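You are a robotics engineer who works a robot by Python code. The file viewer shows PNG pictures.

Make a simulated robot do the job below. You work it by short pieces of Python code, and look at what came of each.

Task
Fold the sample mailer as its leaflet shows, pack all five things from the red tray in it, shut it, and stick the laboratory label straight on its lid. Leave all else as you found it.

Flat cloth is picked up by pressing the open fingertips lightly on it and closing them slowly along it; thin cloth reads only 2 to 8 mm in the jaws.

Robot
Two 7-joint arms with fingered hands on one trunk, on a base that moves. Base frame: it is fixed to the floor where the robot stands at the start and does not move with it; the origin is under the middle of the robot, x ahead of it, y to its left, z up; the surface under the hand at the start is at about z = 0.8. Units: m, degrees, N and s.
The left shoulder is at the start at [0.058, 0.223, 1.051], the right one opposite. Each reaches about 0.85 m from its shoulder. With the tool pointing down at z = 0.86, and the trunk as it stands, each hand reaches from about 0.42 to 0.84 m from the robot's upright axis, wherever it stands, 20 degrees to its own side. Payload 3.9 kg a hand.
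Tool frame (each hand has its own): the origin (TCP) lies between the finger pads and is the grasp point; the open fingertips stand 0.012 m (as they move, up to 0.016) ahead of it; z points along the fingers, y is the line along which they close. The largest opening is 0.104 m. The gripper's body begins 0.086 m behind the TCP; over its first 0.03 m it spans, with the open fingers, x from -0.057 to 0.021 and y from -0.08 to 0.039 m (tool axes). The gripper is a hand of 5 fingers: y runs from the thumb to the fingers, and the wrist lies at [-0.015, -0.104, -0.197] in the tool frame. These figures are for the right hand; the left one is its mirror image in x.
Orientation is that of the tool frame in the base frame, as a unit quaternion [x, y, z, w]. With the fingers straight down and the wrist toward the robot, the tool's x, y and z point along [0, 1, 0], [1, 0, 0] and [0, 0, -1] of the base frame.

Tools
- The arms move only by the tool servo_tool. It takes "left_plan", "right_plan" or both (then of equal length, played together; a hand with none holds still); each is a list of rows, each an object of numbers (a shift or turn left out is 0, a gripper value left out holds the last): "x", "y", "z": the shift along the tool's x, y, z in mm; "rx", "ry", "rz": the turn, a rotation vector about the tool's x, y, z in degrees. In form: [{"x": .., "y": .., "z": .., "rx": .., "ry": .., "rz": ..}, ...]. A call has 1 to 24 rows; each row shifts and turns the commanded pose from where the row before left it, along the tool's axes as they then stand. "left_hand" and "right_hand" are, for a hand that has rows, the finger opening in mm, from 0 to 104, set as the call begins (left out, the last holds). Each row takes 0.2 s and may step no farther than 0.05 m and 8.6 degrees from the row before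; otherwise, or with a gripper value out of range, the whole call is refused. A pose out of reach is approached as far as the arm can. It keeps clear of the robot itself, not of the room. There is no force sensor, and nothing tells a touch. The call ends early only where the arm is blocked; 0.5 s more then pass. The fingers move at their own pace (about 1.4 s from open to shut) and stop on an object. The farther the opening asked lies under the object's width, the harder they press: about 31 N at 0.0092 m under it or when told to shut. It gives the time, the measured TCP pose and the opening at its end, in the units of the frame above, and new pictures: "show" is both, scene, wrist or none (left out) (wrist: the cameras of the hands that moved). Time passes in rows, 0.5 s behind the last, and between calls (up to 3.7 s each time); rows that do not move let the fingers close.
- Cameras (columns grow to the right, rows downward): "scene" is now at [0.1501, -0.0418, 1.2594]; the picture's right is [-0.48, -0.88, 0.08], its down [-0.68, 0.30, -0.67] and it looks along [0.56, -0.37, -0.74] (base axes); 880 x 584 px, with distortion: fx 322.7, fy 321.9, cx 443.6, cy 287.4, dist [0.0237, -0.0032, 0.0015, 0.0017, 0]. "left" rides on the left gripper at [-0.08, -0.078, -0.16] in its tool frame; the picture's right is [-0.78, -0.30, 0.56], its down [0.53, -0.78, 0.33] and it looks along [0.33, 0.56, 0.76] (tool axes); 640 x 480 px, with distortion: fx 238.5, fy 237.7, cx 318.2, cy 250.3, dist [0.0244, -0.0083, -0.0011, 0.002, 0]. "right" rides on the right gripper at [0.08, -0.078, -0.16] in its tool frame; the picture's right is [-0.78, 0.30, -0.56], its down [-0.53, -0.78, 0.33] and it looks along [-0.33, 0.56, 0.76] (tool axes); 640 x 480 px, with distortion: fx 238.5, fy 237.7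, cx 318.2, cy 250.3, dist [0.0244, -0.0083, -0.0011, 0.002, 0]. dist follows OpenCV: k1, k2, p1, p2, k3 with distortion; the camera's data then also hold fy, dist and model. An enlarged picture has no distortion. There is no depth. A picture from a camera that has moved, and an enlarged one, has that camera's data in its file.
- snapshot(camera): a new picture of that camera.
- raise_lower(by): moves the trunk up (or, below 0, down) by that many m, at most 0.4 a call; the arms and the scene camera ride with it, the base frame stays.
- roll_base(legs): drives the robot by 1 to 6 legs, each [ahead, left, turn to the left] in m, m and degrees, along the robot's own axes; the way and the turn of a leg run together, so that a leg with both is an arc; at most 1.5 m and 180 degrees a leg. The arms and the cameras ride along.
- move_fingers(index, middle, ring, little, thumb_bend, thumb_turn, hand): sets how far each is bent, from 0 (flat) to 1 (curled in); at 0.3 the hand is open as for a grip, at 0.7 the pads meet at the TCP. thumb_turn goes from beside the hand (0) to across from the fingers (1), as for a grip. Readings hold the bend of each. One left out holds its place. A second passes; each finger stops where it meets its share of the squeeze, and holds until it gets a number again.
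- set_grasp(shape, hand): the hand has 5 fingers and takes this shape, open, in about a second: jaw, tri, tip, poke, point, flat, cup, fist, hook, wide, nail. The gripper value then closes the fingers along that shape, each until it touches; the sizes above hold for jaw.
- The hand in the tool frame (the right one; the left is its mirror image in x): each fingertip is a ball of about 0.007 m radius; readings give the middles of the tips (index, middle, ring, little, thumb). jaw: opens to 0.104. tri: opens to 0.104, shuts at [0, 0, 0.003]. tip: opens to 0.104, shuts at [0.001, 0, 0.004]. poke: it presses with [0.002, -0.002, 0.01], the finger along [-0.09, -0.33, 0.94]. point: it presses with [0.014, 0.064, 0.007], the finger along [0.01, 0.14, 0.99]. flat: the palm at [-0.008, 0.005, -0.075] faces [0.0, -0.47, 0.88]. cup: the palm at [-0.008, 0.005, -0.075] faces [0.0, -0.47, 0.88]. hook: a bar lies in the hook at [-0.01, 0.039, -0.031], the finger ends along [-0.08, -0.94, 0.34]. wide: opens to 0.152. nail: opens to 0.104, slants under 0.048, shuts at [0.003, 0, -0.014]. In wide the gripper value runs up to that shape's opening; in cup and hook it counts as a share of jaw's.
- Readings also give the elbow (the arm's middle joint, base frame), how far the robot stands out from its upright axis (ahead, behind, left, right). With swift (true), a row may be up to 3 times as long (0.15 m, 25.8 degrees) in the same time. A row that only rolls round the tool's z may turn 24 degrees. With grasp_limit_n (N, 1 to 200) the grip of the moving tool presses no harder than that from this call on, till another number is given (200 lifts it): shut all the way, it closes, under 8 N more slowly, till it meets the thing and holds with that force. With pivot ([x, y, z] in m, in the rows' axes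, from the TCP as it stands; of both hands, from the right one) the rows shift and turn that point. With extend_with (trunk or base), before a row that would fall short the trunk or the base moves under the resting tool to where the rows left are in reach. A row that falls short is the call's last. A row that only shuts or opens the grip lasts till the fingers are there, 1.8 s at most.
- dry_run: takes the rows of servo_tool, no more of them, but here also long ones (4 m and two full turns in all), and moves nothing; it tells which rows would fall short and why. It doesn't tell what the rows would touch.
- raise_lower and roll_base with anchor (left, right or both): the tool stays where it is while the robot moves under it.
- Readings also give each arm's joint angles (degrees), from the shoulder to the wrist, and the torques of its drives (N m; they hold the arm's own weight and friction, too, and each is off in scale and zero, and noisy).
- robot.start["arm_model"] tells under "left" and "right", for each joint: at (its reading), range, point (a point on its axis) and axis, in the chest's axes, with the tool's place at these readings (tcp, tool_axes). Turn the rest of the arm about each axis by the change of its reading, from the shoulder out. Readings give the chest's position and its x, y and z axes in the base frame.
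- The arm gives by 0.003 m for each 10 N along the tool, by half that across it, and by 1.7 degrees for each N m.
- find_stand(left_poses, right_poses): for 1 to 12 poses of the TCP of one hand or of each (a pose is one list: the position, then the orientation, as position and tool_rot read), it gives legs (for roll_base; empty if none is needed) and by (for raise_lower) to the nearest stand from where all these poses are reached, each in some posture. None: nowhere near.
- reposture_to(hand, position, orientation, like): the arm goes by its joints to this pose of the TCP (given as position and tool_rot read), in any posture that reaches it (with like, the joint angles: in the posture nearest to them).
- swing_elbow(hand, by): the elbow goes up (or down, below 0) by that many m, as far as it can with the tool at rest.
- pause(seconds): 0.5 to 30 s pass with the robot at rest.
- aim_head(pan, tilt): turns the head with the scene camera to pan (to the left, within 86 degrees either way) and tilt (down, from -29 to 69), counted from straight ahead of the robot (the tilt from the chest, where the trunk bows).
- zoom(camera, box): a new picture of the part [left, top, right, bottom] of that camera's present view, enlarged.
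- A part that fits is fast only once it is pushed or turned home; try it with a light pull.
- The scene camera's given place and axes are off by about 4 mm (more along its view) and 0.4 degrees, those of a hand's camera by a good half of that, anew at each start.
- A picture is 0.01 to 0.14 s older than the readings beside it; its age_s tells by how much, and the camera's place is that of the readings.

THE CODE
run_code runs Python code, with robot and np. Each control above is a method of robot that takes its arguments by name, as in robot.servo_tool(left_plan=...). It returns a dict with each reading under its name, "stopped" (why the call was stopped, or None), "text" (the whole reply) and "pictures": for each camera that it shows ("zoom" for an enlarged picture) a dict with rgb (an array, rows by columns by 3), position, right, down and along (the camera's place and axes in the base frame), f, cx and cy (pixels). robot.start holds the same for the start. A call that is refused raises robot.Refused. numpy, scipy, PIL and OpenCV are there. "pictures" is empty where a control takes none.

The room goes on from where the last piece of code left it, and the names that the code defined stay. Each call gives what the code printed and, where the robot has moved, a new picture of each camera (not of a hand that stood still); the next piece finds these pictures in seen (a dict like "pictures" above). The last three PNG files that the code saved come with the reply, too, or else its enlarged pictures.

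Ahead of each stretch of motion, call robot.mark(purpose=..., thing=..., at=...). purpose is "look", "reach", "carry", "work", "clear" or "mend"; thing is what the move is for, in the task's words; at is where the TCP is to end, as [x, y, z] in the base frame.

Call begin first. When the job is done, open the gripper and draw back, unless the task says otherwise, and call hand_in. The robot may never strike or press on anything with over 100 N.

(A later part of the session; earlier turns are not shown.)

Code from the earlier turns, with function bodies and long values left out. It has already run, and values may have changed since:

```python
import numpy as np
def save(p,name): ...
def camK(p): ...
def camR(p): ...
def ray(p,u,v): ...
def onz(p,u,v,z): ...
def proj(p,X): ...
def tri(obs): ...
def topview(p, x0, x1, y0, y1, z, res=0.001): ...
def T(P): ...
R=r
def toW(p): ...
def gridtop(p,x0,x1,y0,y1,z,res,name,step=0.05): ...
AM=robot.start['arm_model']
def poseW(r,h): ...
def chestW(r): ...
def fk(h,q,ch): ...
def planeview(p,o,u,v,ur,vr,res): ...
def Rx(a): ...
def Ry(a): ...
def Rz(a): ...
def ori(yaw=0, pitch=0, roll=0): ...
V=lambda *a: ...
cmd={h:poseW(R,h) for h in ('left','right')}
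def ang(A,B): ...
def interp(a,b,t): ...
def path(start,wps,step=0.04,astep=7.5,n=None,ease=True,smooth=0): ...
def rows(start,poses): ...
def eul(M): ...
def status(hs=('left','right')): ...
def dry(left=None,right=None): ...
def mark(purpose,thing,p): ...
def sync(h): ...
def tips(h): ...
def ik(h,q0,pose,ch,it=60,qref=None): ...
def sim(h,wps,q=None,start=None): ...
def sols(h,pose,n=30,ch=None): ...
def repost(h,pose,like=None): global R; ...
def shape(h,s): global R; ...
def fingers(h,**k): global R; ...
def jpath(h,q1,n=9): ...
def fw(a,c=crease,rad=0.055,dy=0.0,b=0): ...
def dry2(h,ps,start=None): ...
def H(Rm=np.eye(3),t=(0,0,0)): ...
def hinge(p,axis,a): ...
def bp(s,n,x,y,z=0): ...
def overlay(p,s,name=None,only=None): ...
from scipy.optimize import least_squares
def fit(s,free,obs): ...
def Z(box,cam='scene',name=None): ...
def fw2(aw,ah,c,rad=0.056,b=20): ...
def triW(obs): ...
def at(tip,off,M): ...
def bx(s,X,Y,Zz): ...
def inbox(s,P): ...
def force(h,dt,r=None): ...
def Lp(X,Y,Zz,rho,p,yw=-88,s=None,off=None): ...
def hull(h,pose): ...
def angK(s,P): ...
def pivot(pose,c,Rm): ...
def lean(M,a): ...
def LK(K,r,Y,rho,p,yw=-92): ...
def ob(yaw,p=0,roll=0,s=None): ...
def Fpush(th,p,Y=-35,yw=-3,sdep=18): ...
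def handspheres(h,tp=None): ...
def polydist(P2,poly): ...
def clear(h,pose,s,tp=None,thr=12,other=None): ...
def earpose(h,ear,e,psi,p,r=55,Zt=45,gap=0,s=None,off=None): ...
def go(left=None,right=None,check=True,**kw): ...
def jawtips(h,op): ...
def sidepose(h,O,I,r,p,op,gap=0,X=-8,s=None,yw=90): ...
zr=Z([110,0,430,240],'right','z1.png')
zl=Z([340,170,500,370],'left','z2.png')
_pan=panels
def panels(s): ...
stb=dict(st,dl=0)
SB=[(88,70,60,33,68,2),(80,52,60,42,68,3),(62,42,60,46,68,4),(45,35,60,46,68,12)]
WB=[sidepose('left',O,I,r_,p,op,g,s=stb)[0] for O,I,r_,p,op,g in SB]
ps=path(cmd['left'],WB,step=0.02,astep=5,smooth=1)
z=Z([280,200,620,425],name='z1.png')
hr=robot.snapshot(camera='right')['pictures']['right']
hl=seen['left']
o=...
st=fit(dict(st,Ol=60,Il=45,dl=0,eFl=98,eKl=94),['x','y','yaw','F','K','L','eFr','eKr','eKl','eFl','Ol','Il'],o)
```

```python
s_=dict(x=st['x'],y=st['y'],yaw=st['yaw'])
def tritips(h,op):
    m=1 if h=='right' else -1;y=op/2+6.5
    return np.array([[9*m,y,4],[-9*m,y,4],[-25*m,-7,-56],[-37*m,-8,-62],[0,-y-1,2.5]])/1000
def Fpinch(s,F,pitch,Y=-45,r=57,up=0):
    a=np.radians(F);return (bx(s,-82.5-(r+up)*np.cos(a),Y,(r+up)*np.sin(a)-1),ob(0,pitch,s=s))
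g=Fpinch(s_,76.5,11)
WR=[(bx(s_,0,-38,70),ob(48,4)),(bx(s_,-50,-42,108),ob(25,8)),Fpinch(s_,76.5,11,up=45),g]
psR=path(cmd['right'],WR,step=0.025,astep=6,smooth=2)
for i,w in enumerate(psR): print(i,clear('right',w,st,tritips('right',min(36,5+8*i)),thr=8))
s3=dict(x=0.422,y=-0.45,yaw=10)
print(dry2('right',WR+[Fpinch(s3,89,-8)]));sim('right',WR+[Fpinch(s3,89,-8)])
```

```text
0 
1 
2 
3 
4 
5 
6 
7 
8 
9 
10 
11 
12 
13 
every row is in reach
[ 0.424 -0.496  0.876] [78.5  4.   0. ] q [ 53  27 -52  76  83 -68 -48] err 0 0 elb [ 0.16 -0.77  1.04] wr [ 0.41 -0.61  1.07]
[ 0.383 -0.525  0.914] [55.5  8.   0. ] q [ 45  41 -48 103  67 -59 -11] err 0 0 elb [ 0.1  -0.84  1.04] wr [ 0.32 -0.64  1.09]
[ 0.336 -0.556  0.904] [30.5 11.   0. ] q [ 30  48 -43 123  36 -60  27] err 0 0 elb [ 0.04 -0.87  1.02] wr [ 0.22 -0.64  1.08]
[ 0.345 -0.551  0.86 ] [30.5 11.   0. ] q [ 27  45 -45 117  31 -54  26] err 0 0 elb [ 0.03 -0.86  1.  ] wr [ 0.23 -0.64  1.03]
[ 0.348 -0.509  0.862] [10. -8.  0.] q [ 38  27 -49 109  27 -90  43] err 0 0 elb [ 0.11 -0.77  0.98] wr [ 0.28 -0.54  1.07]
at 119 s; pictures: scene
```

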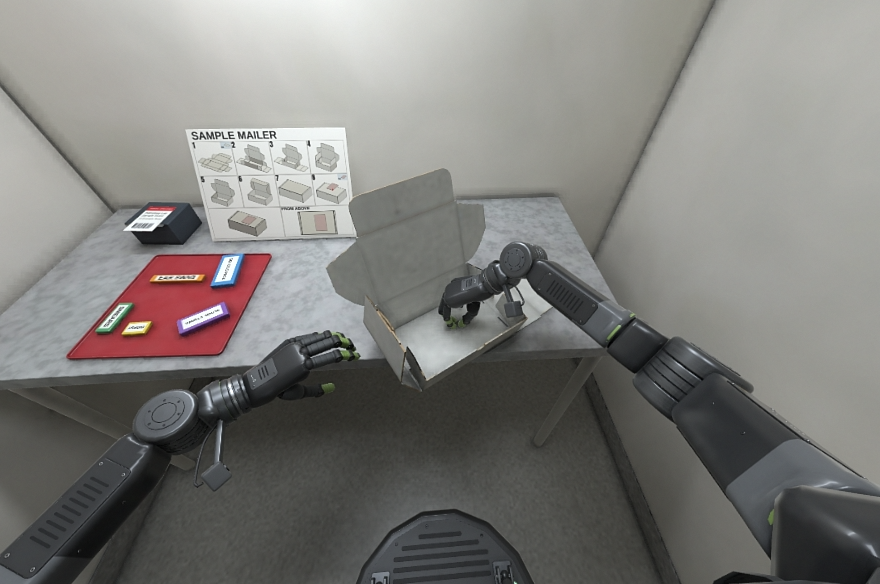

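```python
mark('mend','front wall of the sample mailer',g[0])
go(right=psR,rh=36)
z=Z([280,200,620,425],name='z1.png')
```

```text
right p [ 0.3423 -0.5498  0.86  ] ypr [30.7 10.8 -0. ] err mm [-2.3  1.2 -0.4] deg 0.3 open 0.037 tri q [26.0, 44.4, -44.4, 117.6, 30.9, -55.7, 25.0] elb [ 0.03 -0.86  0.99]
at 123 s; pictures: scene, right, z1.png
```

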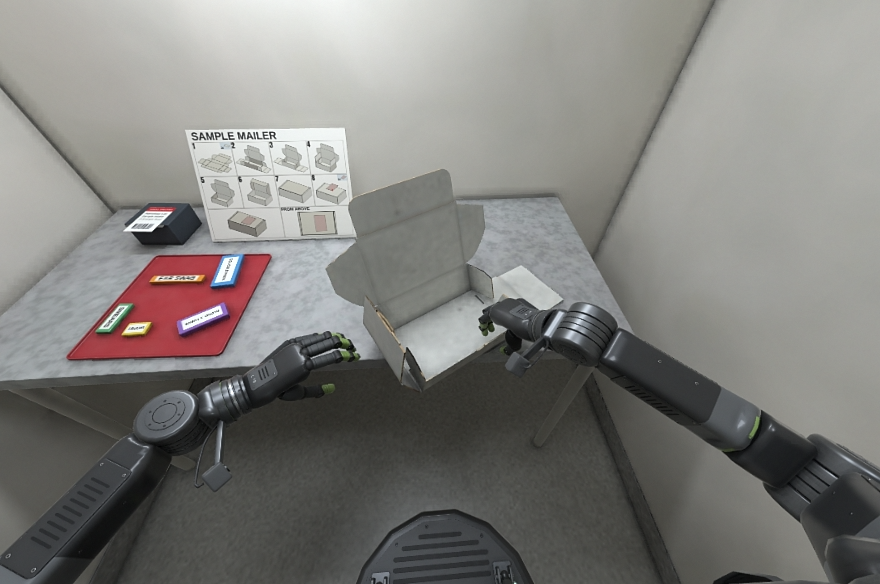

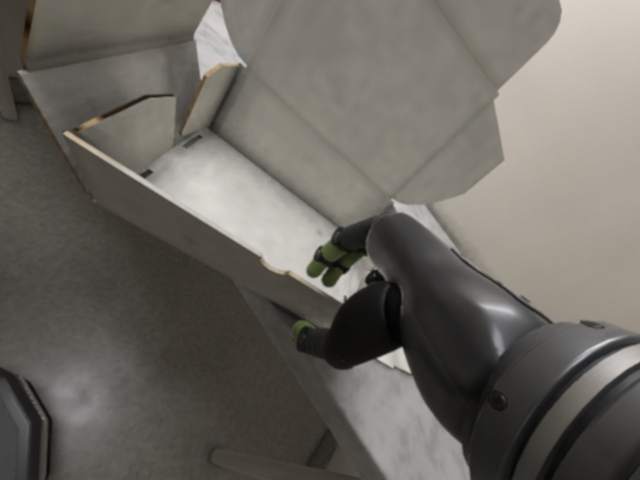

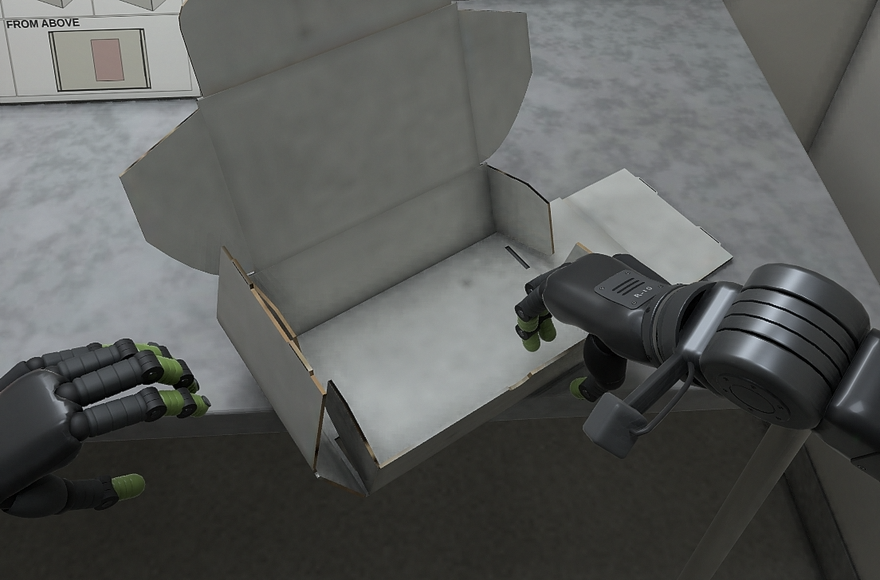

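```python
go(right=[cmd['right']],rh=0,grasp_limit_n=30,quiet=True)
print(R['right_fingertips'])
t=Fpinch(s3,89,-8)
mark('carry','sample mailer',t[0])
go(right=path(cmd['right'],[t],step=0.008,astep=3))
z=Z([280,200,620,425],name='z1.png')
print(R['right_fingertips'])
```

```text
[[0.0082, 0.004, 0.0027], [-0.0087, 0.0048, 0.0039], [-0.0253, -0.0072, -0.0598], [-0.0358, -0.0064, -0.0664], [-0.0004, -0.0071, 0.0019]]
right p [ 0.3467 -0.507   0.862 ] ypr [10.1 -8.2 -0.3] err mm [-0.9  1.8  0. ] deg 0.4 open 0.0 tri q [36.9, 25.1, -47.7, 108.9, 25.1, -91.0, 42.0] elb [ 0.1  -0.76  0.97]
[[0.0104, 0.0037, 0.0033], [-0.0087, 0.0048, 0.0039], [-0.0248, -0.0046, -0.065], [-0.0367, -0.0054, -0.0707], [0.0003, -0.0082, 0.0035]]
at 128 s; pictures: scene, right, z1.png
```

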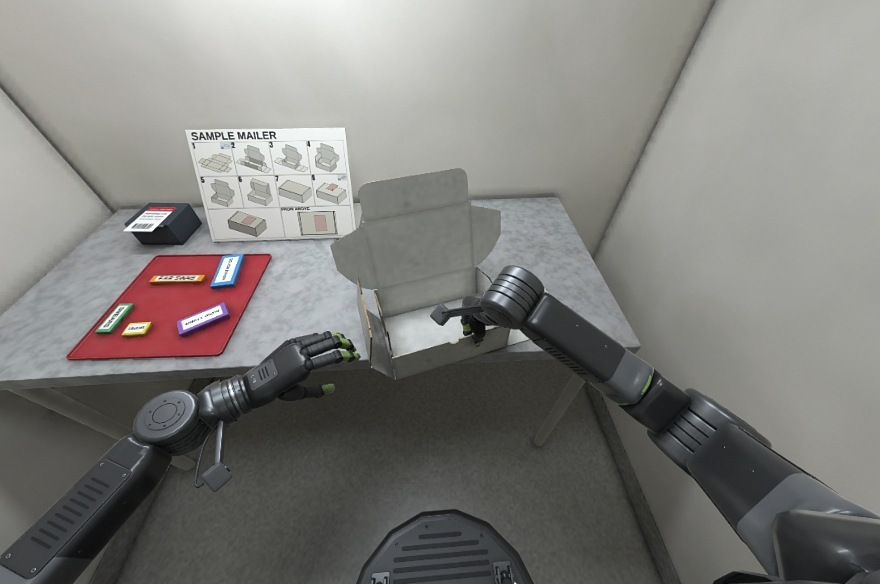

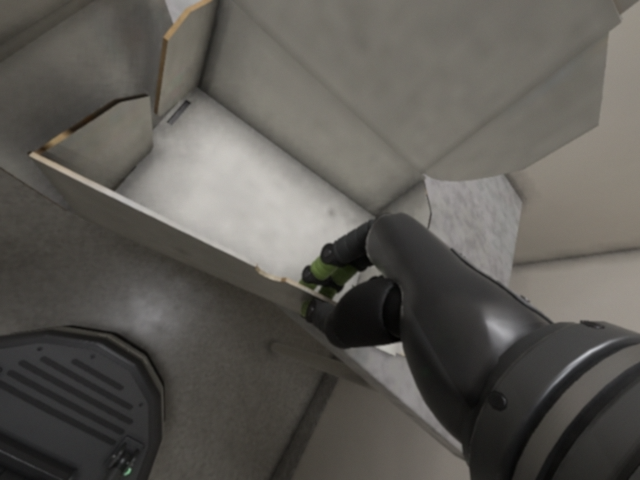

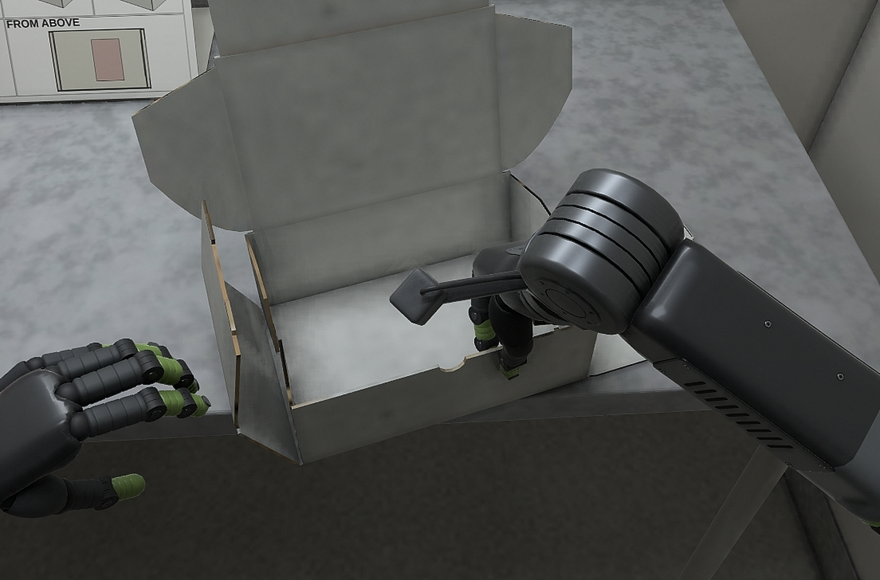

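```python
hr=seen['right']
hl=robot.snapshot(camera='left')['pictures']['left'];save(hl,'z2.png')
o=[(z,'F',-162.5,125,292,406),(z,'K',162.5,-125,509,171),(z,'K',162.5,125,246,234),(z,'fl',292.7,188.7,132,117),(z,'fr',292.7,-188.7,572,28),(z,'L',322.5,117.5,214,58),(z,'Ol',-82.7,127.5,300,463),(z,'F',-82.5,-125,589,376),(z,'Il',75.7,294.7,203,201),(z,'Il',-75.7,294.7,238,355),(z,'Ol',-82.7,209.2,236,432),(z,'eFl',-145,201.5,281,340),(z,'F',-152,0,453,371),
(hr,'base',43.3,121.8,178.5,112.5),(hr,'F',-162.5,125,30,154),(hr,'eKl',88,200,157,114),(hr,'eKl',145,201.5,164,38),(hr,'eFl',-88,200,153,146),(hr,'eFl',-145,201.5,149,96),(hr,'K',162.5,-125,426,176),(hr,'F',-152,0,272,279),(hr,'fr',292.7,-188.7,608,37)]
st=fit(dict(st,x=0.422,y=-0.45,yaw=12,F=88),['x','y','z','pit','rol','yaw','F','K','L','eKl','eFl','Ol','Il'],o)
overlay(z,st,'z1.png');overlay(hl,st,'z3.png')
```

```text
{'x': 0.4101, 'y': -0.4477, 'z': 0.812, 'yaw': 15.0, 'pit': 0.9, 'F': 89.5, 'K': 75.9, 'L': -13.3, 'Ol': 63.9, 'Or': 0, 'rol': -3.4, 'eKl': 89.4, 'fl': 5.9, 'eFr': 87.2, 'eKr': 82.5, 'eFl': 94.4, 'Il': 40.7, 'dl': 0} res [ -3.1   8.    0.3  -6.3  -2.1   5.4 -10.7  -1.3 -20.3 -20.4 -15.5  -1.3
   3.6   3.1   3.1  -6.8   0.7   1.4  -0.5  -0.4   2.5   3.   -1.6   3.4
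  -1.8  -1.6   7.5   1.6  -1.7  -1.5   2.9  -0.2  -0.7  -1.9   4.2   2.1
   0.4  -3.7  11.9  -5.    1.8  -4.9   1.1  55.3]
at 128 s; pictures: z2.png, z1.png, z3.png
```

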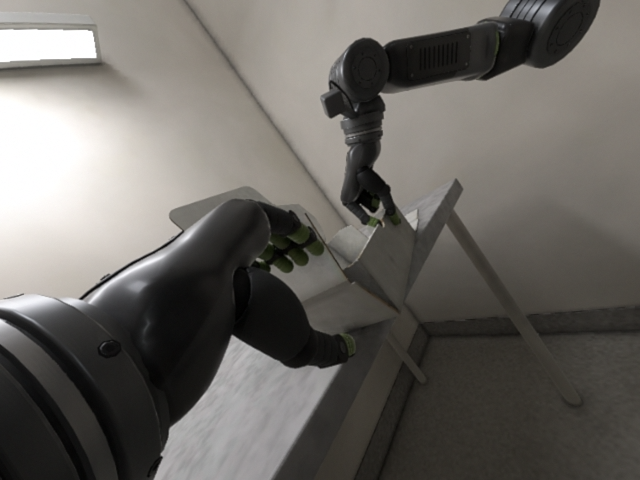

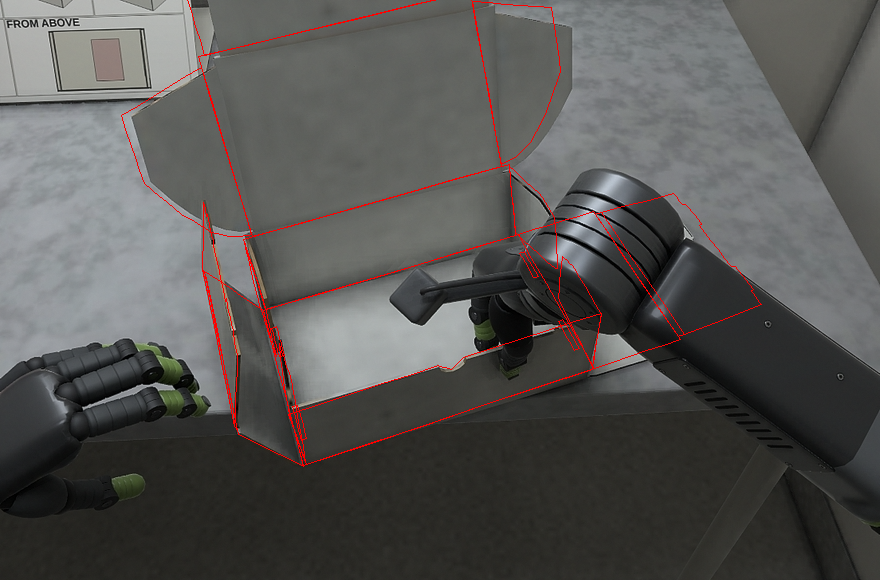

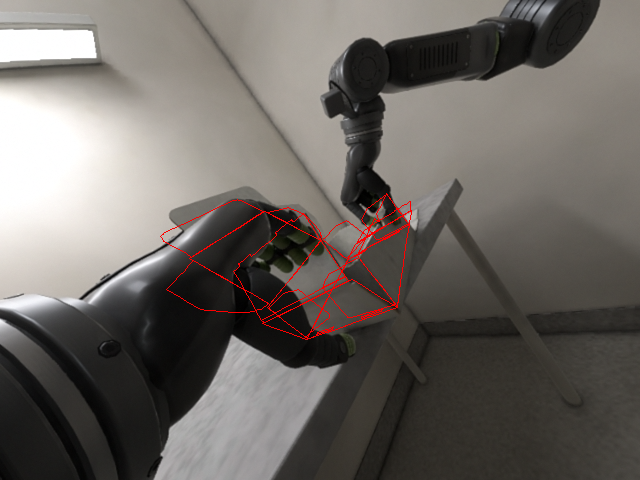

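```python
o=o[:-1]+[(hr,'fr',234.7,-188.7,599,126),(hl,'Ol',-82.7,127.5,398,314),(hl,'F',-82.5,-125,416,232)]
st=fit(dict(st,z=0.805,pit=0,rol=0,L=-2),['x','y','z','pit','rol','yaw','F','K','L','eKl','eFl','Ol','Il'],o)
overlay(z,st,'z1.png')
```

```text
{'x': 0.4094, 'y': -0.4483, 'z': 0.817, 'yaw': 14.3, 'pit': -2.5, 'F': 92.6, 'K': 77.5, 'L': -4.0, 'Ol': 65.5, 'Or': 0, 'rol': -3.3, 'eKl': 90.6, 'fl': 5.9, 'eFr': 87.2, 'eKr': 82.5, 'eFl': 94.1, 'Il': 37.5, 'dl': 0} res [ -4.1   7.2   6.9  -9.   -1.1   0.7 -12.1   4.6   4.9 -19.2 -11.9   1.7
   2.5   1.9   3.9  -4.1   1.1  -2.2   0.1   7.3   4.9   4.5  -1.7   2.1
  -1.9  -0.3   9.5  -4.1  -2.2  -3.8   5.   -0.9  -2.2  -1.6   5.    0.8
   1.3  -5.1  21.8  -2.9   0.5  -3.7 -32.2  32.5  -1.7  -5.9  -5.5  -7.4]
at 128 s; pictures: z1.png
```

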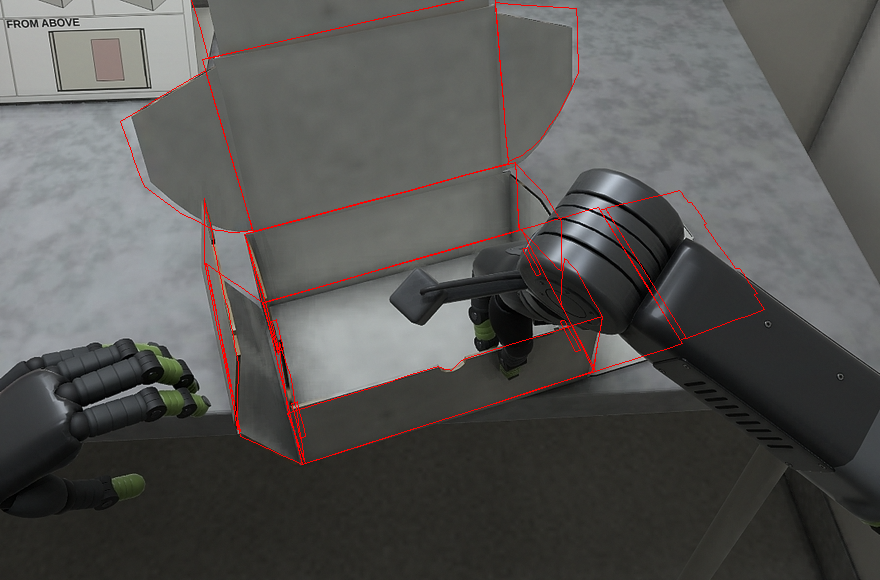

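```python
def fit(s,free,obs,robust=True):
    def f(v):
        t=dict(s);t.update(zip(free,v));P=panels(t)
        return np.concatenate([proj(toW(p),(P[n][0]@V(x,y,0,1))[:3]/1000)[0]-V(u,w) for p,n,x,y,u,w in obs])
    r=least_squares(f,[s.get(k,0) for k in free],x_scale=[0.001 if k in 'xyz' else 1 for k in free],loss='cauchy' if robust else 'linear',f_scale=3)
    t=dict(s);t.update({k:round(float(v),4 if k in 'xyz' else 1) for k,v in zip(free,r.x)});print(t,'res',np.round(r.fun).astype(int).reshape(-1,2).tolist());return t
st=fit(dict(st,z=0.805,pit=0,rol=0,L=-2,yaw=12,F=88),['x','y','z','pit','rol','yaw','F','K','L','eKl','eFl','Ol','Il'],o)
overlay(z,st,'z1.png');overlay(hr,st,'z2.png')
```

```text
{'x': 0.4087, 'y': -0.4449, 'z': 0.8067, 'yaw': 15.4, 'pit': 0.8, 'F': 89.9, 'K': 76.7, 'L': -3.6, 'Ol': 61.0, 'Or': 0, 'rol': 0.5, 'eKl': 89.9, 'fl': 5.9, 'eFr': 87.2, 'eKr': 82.5, 'eFl': 94.8, 'Il': 41.1, 'dl': 0} res [[0, 6], [1, 4], [-1, 4], [-1, 0], [-1, -1], [0, 2], [0, 4], [-2, 3], [0, 0], [0, -1], [0, 3], [0, 2], [1, 2], [3, -2], [0, 0], [0, -2], [1, 0], [0, 0], [2, -4], [2, 2], [2, -2], [-71, 41], [-1, -7], [-3, -1]]
at 128 s; pictures: z1.png, z2.png
```

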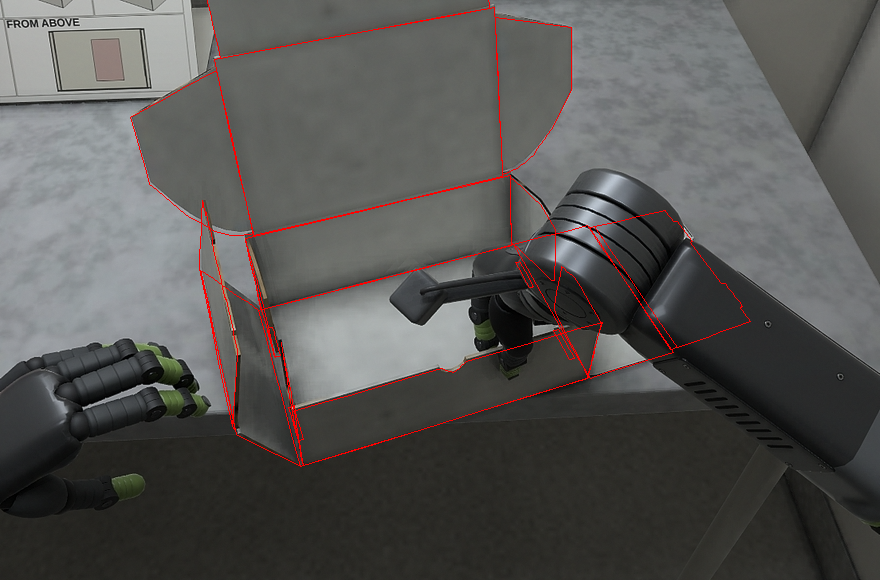

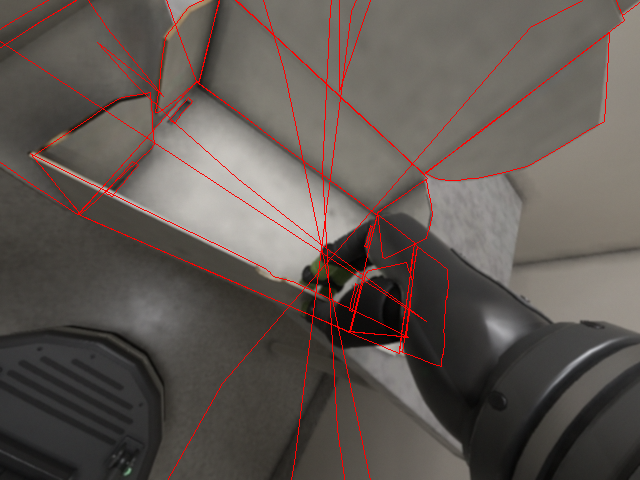

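```python
st.update(z=0.8055,pit=0,rol=0)
s_=dict(x=st['x'],y=st['y'],yaw=st['yaw']);Rnow=poseW(R,'right')
SB=[(58,41,60,48,68,14),(66,41,60,50,68,0),(80,44,60,50,68,0),(89,52,60,46,68,0),(90,72,60,36,68,0),(90,90,60,25,68,0),(90,103,59,18,68,0)]
WB=[]
for O,I,r_,p,op,g in SB:
    w,t=sidepose('left',O,I,r_,p,op,g,X=-30);WB.append(w);print(O,I,inbox(st,w[0]+jawtips('left',op)[[0,4]]@w[1].T).tolist(),clear('left',w,t,jawtips('left',op),other=Rnow))
ps=path(cmd['left'],WB,step=0.016,astep=4.5,smooth=1)
print(len(ps))
mark('work','left side wall of the sample mailer',WB[-1][0])
go(left=ps)
z=Z([300,240,560,412],name='z1.png')
hr=robot.snapshot(camera='right')['pictures']['right'];save(hr,'z2.png')
print(inbox(st,tips('left')))
```

```text
58 41 [[-38.5, 185.0, 138.0], [-32.5, 240.6, 77.8]] 
66 41 [[-38.5, 151.8, 140.5], [-32.5, 205.3, 78.3]] Il:mid 0
80 44 [[-38.5, 114.0, 140.8], [-32.5, 167.5, 78.6]] Il:mid 0
89 52 [[-38.5, 85.2, 131.4], [-32.5, 142.8, 73.1]] Ol:th 6, Sl:th 8, Il:mid 0
90 72 [[-38.5, 69.6, 113.0], [-32.5, 136.5, 65.7]] eFl:th 7, Ol:th 1, Sl:th 6, Il:mid 0
90 90 [[-38.5, 63.3, 94.3], [-32.5, 138.0, 60.6]] eFl:th 9, Ol:th 2, Sl:th 6, Il:mid 0
90 103 [[-38.5, 63.4, 80.3], [-32.5, 141.7, 55.9]] Ol:th 6, Sl:th 8, Il:mid 0
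17
left p [ 0.3538 -0.3561  0.8876] ypr [-74.3  19.7   0.7] err mm [ 3.8 -1.9 10.5] deg 1.8 open 0.0672 jaw q [40.2, 38.5, -49.9, 97.9, 87.4, -49.9, -42.7] elb [0.09 0.   1.02]
[[-35.4  60.6  90.5]
 [-18.8  59.9  92.8]
 [ -2.5  61.1  96.3]
 [ 12.5  63.9 109. ]
 [-29.8 138.7  64.7]]
at 132 s; pictures: scene, left, z1.png, z2.png
```

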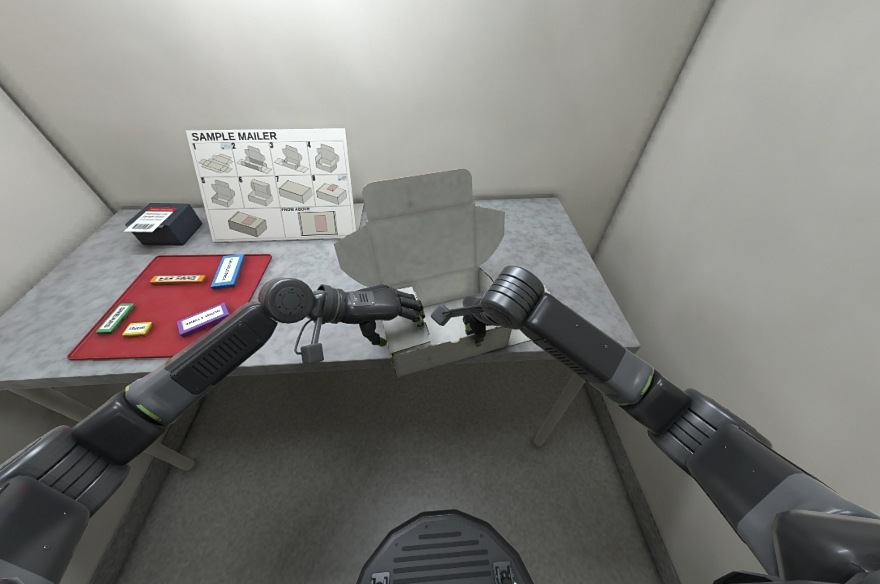

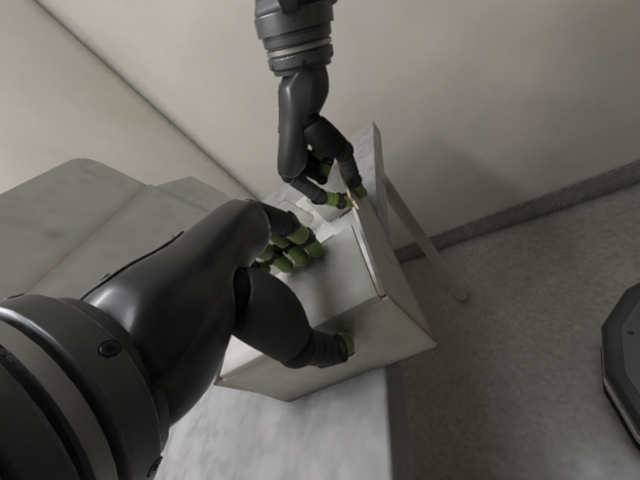

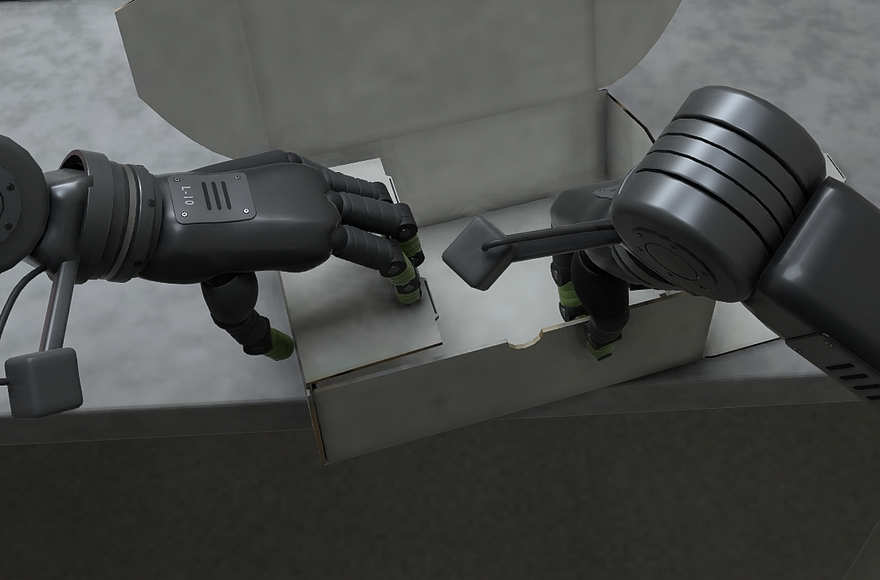

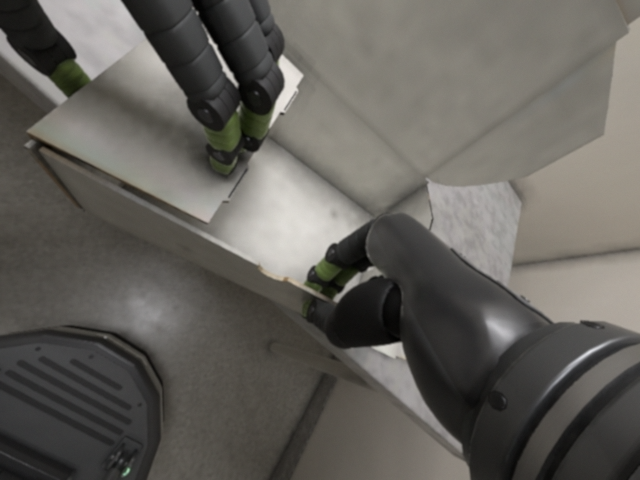

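```python
hl=seen['left']
zl=Z([320,190,460,370],'left','z1.png')
zr=Z([10,100,250,280],'right','z2.png')
zs=Z([378,325,448,378],'scene','z3.png')
print(R['left_joint torques'],R['right_fingertips']);status()
```

```text
[6.1, 3.6, 0.19, 1.51, -0.88, -0.58, -0.06] [[0.0065, 0.0044, 0.0032], [-0.0085, 0.0052, 0.0032], [-0.0248, -0.0046, -0.065], [-0.0367, -0.0054, -0.0707], [-0.0016, -0.007, 0.0035]]
left p [ 0.3538 -0.3561  0.8876] ypr [-74.3  19.7   0.7] err mm [ 3.8 -1.9 10.5] deg 1.8 open 0.0672 jaw q [40.2, 38.5, -49.9, 97.9, 87.4, -49.9, -42.7] elb [0.09 0.   1.02]
right p [ 0.3473 -0.5072  0.8621] ypr [10.1 -8.  -0.3] err mm [-0.3  1.6  0.1] deg 0.4 open 0.0 tri q [36.9, 25.2, -47.7, 108.6, 25.0, -90.7, 41.8] elb [ 0.1  -0.76  0.97]
at 132 s; pictures: z1.png, z2.png, z3.png
```

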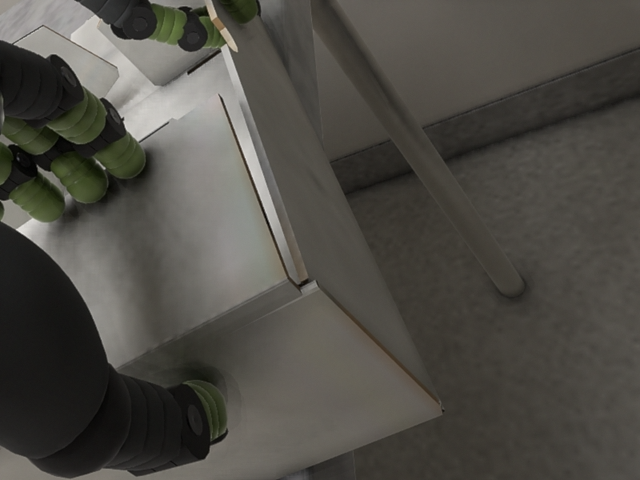

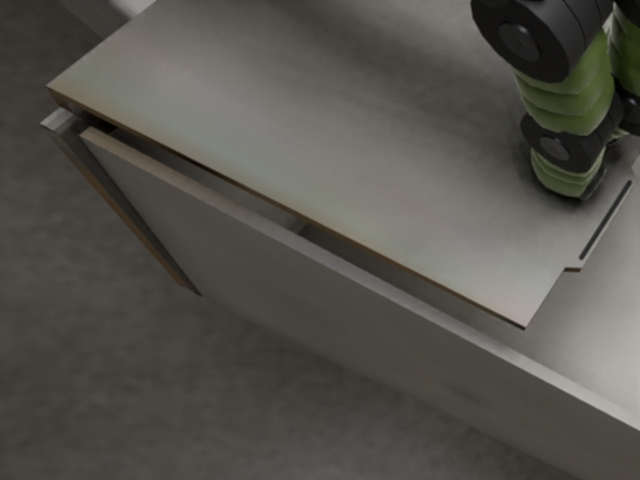

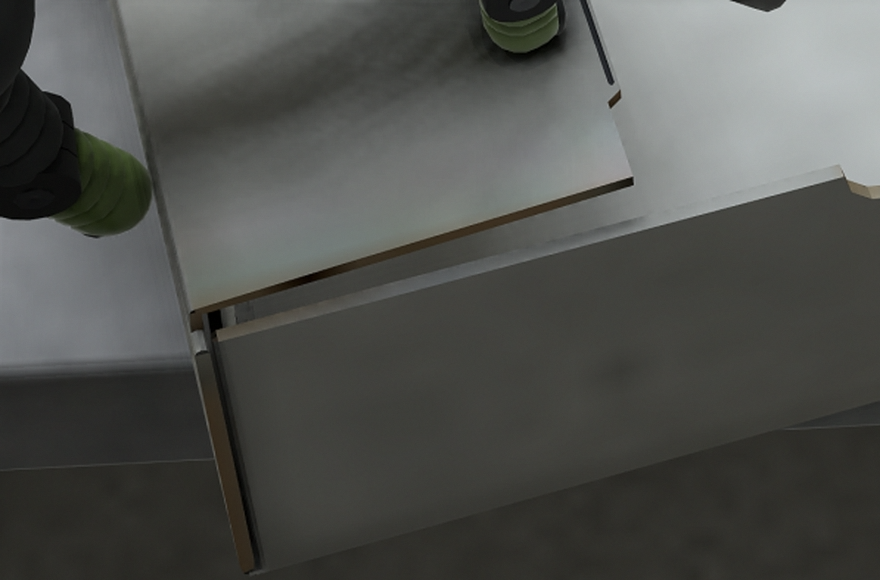

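```python
zl2=Z([200,310,320,410],'left','z1.png')
zr2=Z([220,10,380,170],'right','z2.png')
zs2=Z([365,275,440,330],'scene','z3.png')
o=[(z,'Il',-75.7,294.7,441,343),(z,'Il',75.7,294.7,380,158),(z,'Il',-79,215.5,305,383),(z,'Ol',-82.7,127.5,324,464),(z,'F',-162.5,125,314,390),(z,'K',162.5,-125,605,90),(z,'F',-82.5,-125,705,357),(z,'fl',292.7,188.7,115,14),(z,'F',-152,0,524,347),
(hr,'Il',-75.7,294.7,209,222),(hr,'Il',75.7,294.7,303,77),(hr,'Il',-79,215.5,28,133),(hr,'K',162.5,-125,427,180),(hr,'Ol',-82.7,209.2,25,146),(hr,'F',-162.5,125,40,149)]
st=fit(dict(st,Ol=90,Il=93,dl=-30),['x','y','yaw','F','K','L','Ol','Il','dl'],o)
for n,x,y in (('eKl',157.5,177),('Il',0,215.5),('Il',0,294),('Ol',0,209.2)): print(n,inbox(st,bp(st,n,x,y)))
```

```text
{'x': 0.4096, 'y': -0.449, 'z': 0.8055, 'yaw': 13.5, 'pit': 0, 'F': 90.7, 'K': 69.9, 'L': 6.6, 'Ol': 88.8, 'Or': 0, 'rol': 0, 'eKl': 89.9, 'fl': 5.9, 'eFr': 87.2, 'eKr': 82.5, 'eFl': 94.8, 'Il': 92.6, 'dl': -39.1} res [[0, 8], [0, 8], [0, 7], [1, 7], [0, 10], [0, 1], [-2, 9], [-1, 0], [2, 7], [3, 1], [3, -1], [0, -5], [4, -1], [1, -5], [1, -1]]
eKl [[ 59.4 125.1  87.8]]
Il [[ -0.  128.6  87.4]]
Il [[-0.  50.1 85.5]]
Ol [[  0.  129.2  81.2]]
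at 132 s; pictures: z1.png, z2.png, z3.png
```

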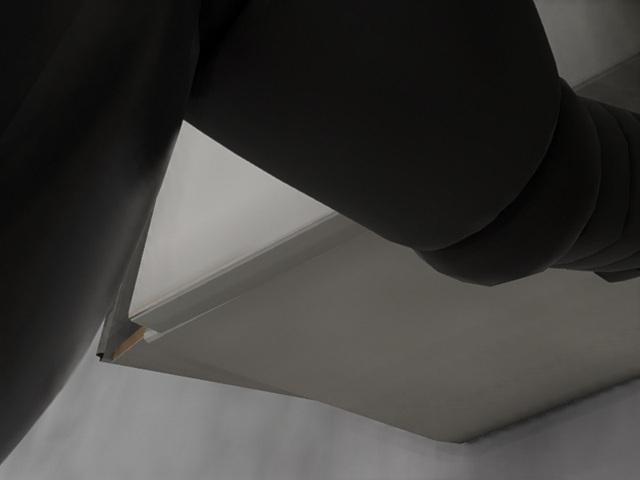

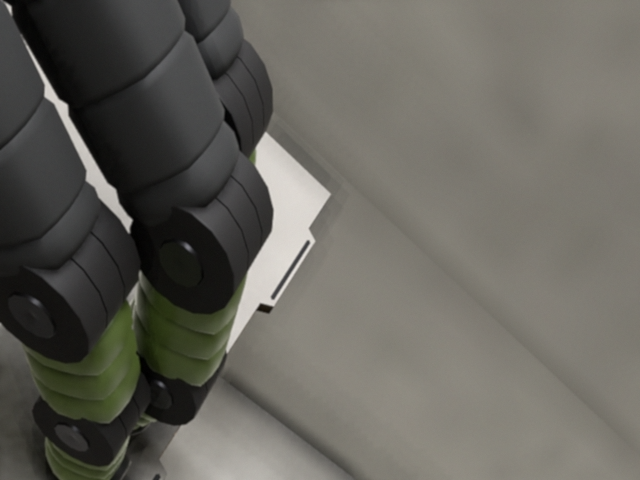

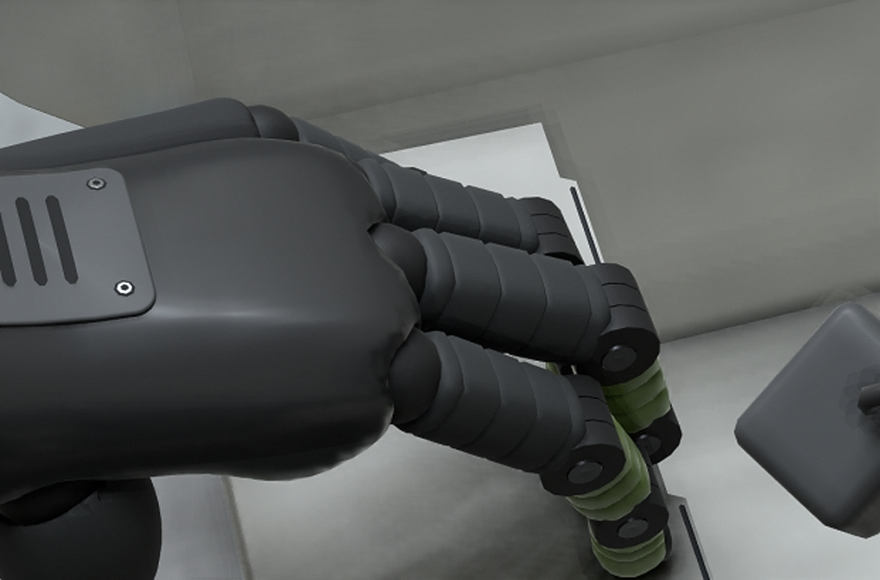

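```python
import inspect
print(status())
print(st)
p1=robot.snapshot(camera='scene'); p2=robot.snapshot(camera='left'); p3=robot.snapshot(camera='right')
from PIL import Image
Image.fromarray(p1['pictures']['scene']['rgb']).save('s.png')
Image.fromarray(p2['pictures']['left']['rgb']).save('l.png')
Image.fromarray(p3['pictures']['right']['rgb']).save('r.png')
```

```text
left p [ 0.3538 -0.3561  0.8876] ypr [-74.3  19.7   0.7] err mm [ 3.8 -1.9 10.5] deg 1.8 open 0.0672 jaw q [40.2, 38.5, -49.9, 97.9, 87.4, -49.9, -42.7] elb [0.09 0.   1.02]
right p [ 0.3473 -0.5072  0.8621] ypr [10.1 -8.  -0.3] err mm [-0.3  1.6  0.1] deg 0.4 open 0.0 tri q [36.9, 25.2, -47.7, 108.6, 25.0, -90.7, 41.8] elb [ 0.1  -0.76  0.97]
None
{'x': 0.4096, 'y': -0.449, 'z': 0.8055, 'yaw': 13.5, 'pit': 0, 'F': 90.7, 'K': 69.9, 'L': 6.6, 'Ol': 88.8, 'Or': 0, 'rol': 0, 'eKl': 89.9, 'fl': 5.9, 'eFr': 87.2, 'eKr': 82.5, 'eFl': 94.8, 'Il': 92.6, 'dl': -39.1}
at 132 s; pictures: s.png, l.png, r.png
```

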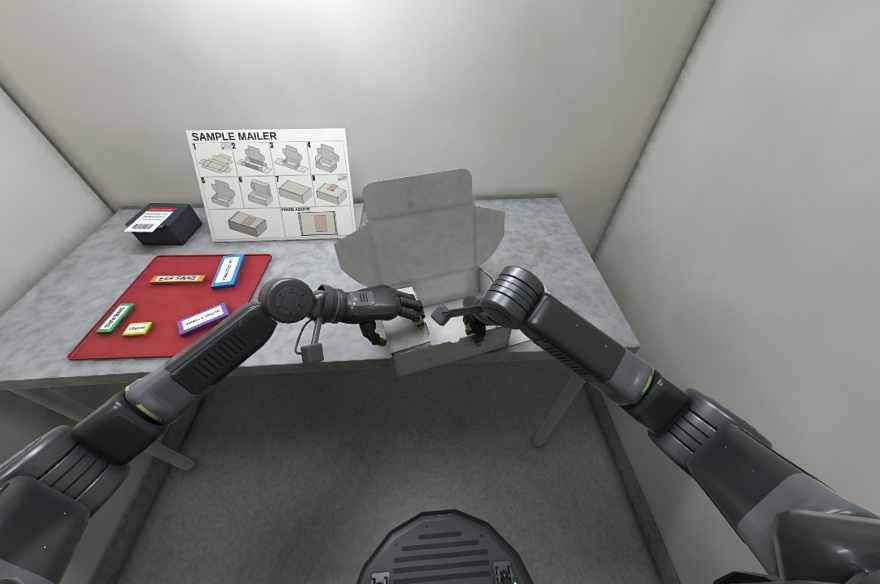

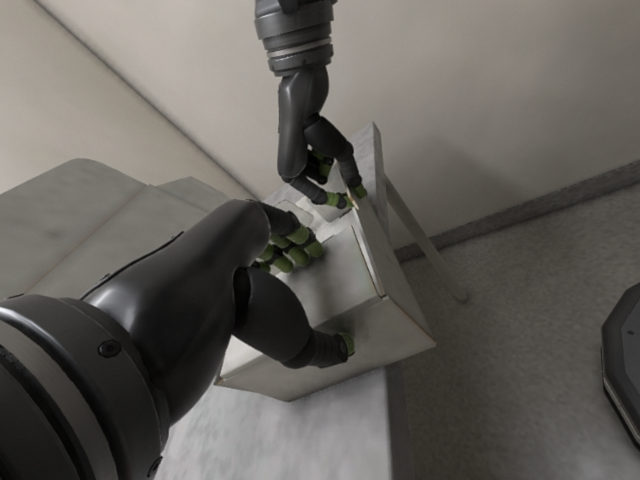

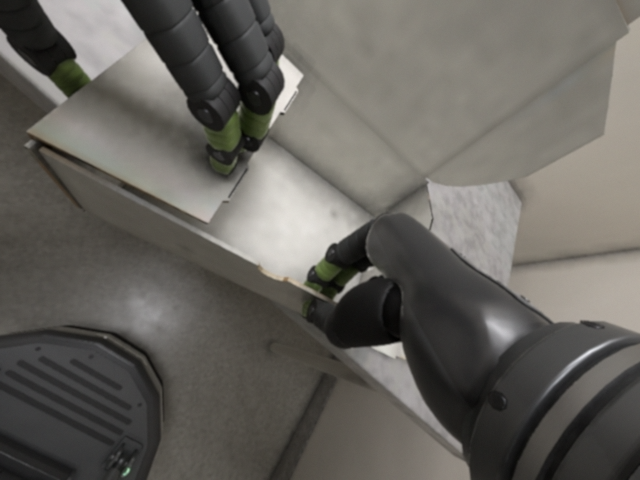

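```python
Z([320,160,560,390],'scene','z1.png')
Z([190,180,450,410],'left','z2.png')
```

```text
at 132 s; pictures: z1.png, z2.png
```

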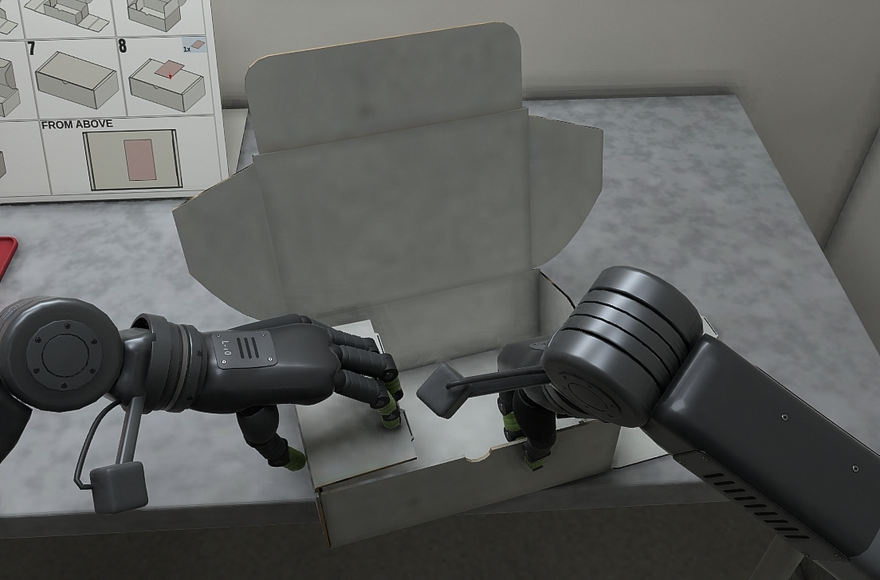

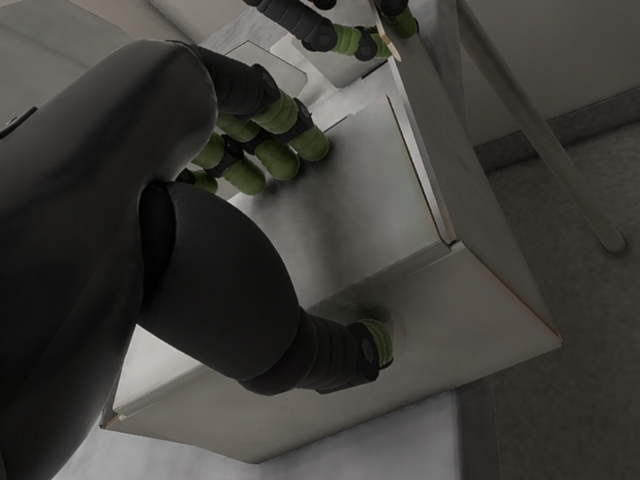

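```python
zs=Z([370,200,550,380],'scene')
overlay(zs,st,'o1.png')
zr=Z([300,100,560,360],'right')
overlay(zr,st,'o2.png',only=['K','L','eKr','eFr','base','fr','F'])
save(zr,'o3.png')
s0=dict(st);s0['dl']=0
def widetips(op,h='right'):
    m=1 if h=='right' else -1;y=op/2+7.5;z=np.interp(op,[104,127,152],[4,-3,-13])
    return np.array([[8*m,y,z],[-11*m,y,z],[-28*m,y,z-4],[-44*m,y*0.92,z-22],[0,-y-1,z-1]])/1000
Mw=ob(-30,14,s=st)
pre=(bx(st,-32,-85,108),ob(-30,10,s=st))
a=at(bx(st,50,-130,99),widetips(150)[:2].mean(0),Mw)
print(inbox(st,a[0]+widetips(150)@Mw.T))
sim('right',[pre,a])
t=dict(st);t['F']=77
print(clear('right',pre,t,widetips(150),other=poseW(R,'left')));print(clear('right',a,st,widetips(150),other=poseW(R,'left')))
print(AM['right']['range'])
```

```text
[[  54.7 -121.8   99. ]
 [  45.2 -138.2   99. ]
 [  35.9 -152.5  102.9]
 [  18.6 -160.9  118.7]
 [ -88.9  -48.    59.8]]
[ 0.398 -0.539  0.914] [-16.5  10.    0. ] q [ 38  22 -49 111   0 -98  63] err 0 0 elb [ 0.11 -0.75  0.97] wr [ 0.26 -0.51  1.09]
[ 0.415 -0.54   0.873] [-16.5  14.    0. ] q [ 35  23 -52 105  -6 -89  66] err 0 0 elb [ 0.1  -0.75  0.96] wr [ 0.27 -0.51  1.04]

F:th -10, eKr:mid 6, OTHER cam-palm 45
[[-66.0, 170.0], [-23.0, 147.0], [-147.0, 147.0], [2.0, 144.0], [-164.0, 164.0], [-115.0, 115.0], [-172.0, 172.0]]
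at 132 s; pictures: o1.png, o2.png, o3.png
```

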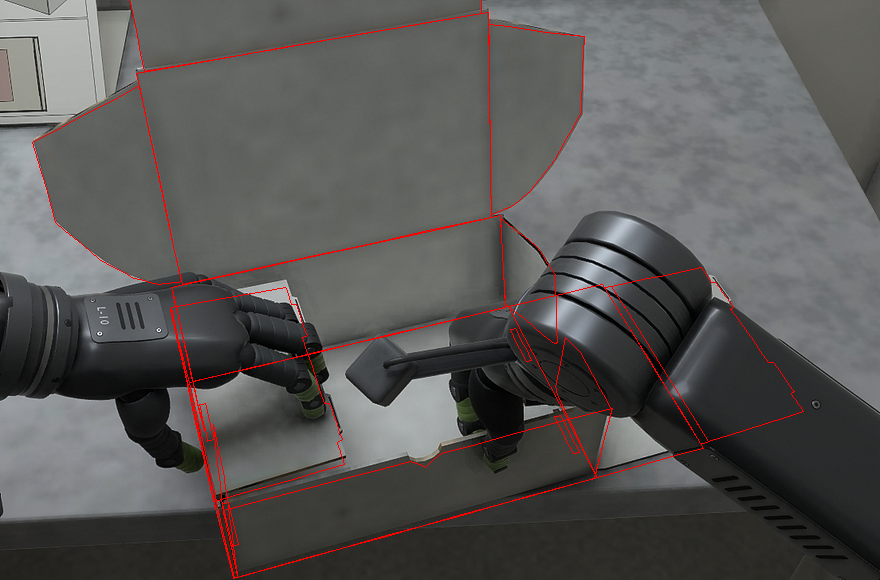

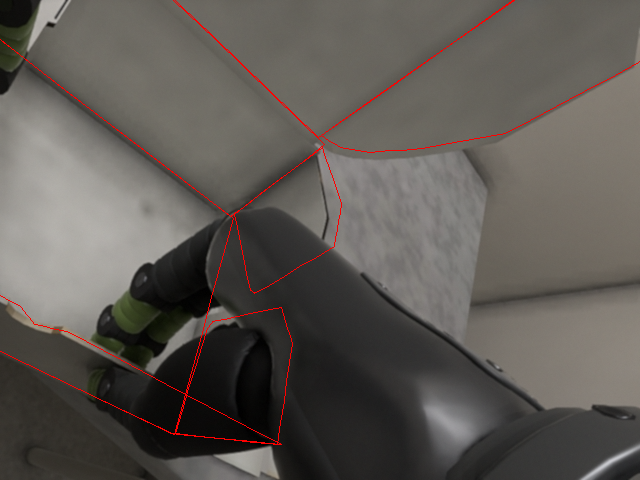

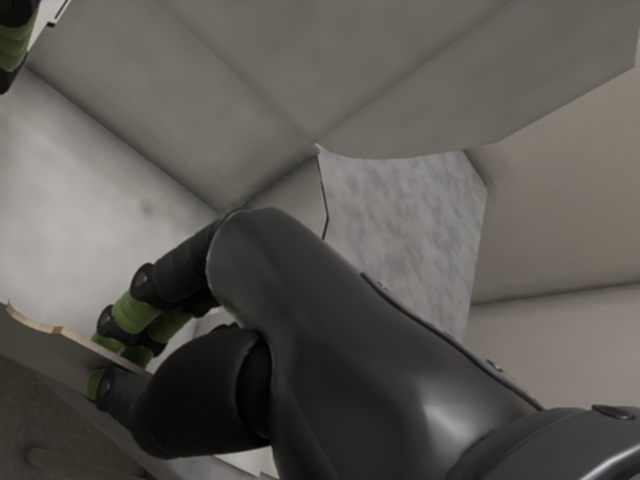

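```python
t=fit(st,['eKr'],[(zr,'eKr',157.5,-177,328,220),(zs,'eKr',157.5,-177,541,247)],robust=False)
print(inbox(t,(panels(t)['eKr'][0]@V(157.5,-177,0,1))[:3]/1000), triW([(zr,328,220),(zs,541,247)]))
st['eKr']=t['eKr']
pre=(bx(st,-36,-82,104),ob(-30,10,s=st))
p0=cmd['right']
up=(p0[0]+V(0,0,0.034),p0[1])
mark('reach','back ear and front wall of the mailer',pre[0])
go(right=[p0]+path(p0,[up,pre],smooth=1),rh=40)
shape('right','wide')
```

```text
{'x': 0.4096, 'y': -0.449, 'z': 0.8055, 'yaw': 13.5, 'pit': 0, 'F': 90.7, 'K': 69.9, 'L': 6.6, 'Ol': 88.8, 'Or': 0, 'rol': 0, 'eKl': 89.9, 'fl': 5.9, 'eFr': 87.2, 'eKr': 81.1, 'eFl': 94.8, 'Il': 92.6, 'dl': -39.1} res [[15, -15], [-3, -1]]
[[  60.  -133.    87.6]] (array([ 0.5081, -0.5721,  0.8781]), array([4.2, 4.2]))
right p [ 0.3936 -0.5327  0.9107] ypr [-16.5  10.   -0.2] err mm [-0.2  4.5  0.7] deg 0.2 open 0.0386 tri q [38.0, 22.2, -49.5, 111.6, -0.1, -98.6, 63.5] elb [ 0.11 -0.75  0.97]
right [0.15, 0.17, 0.17, 0.15, 0.0, 1.0] [[6.0, 82.0, -14.0], [-11.0, 82.0, -13.0], [-29.0, 78.0, -13.0], [-47.0, 69.0, -28.0], [-2.0, -82.0, -15.0]]
at 136 s; pictures: scene, right
```

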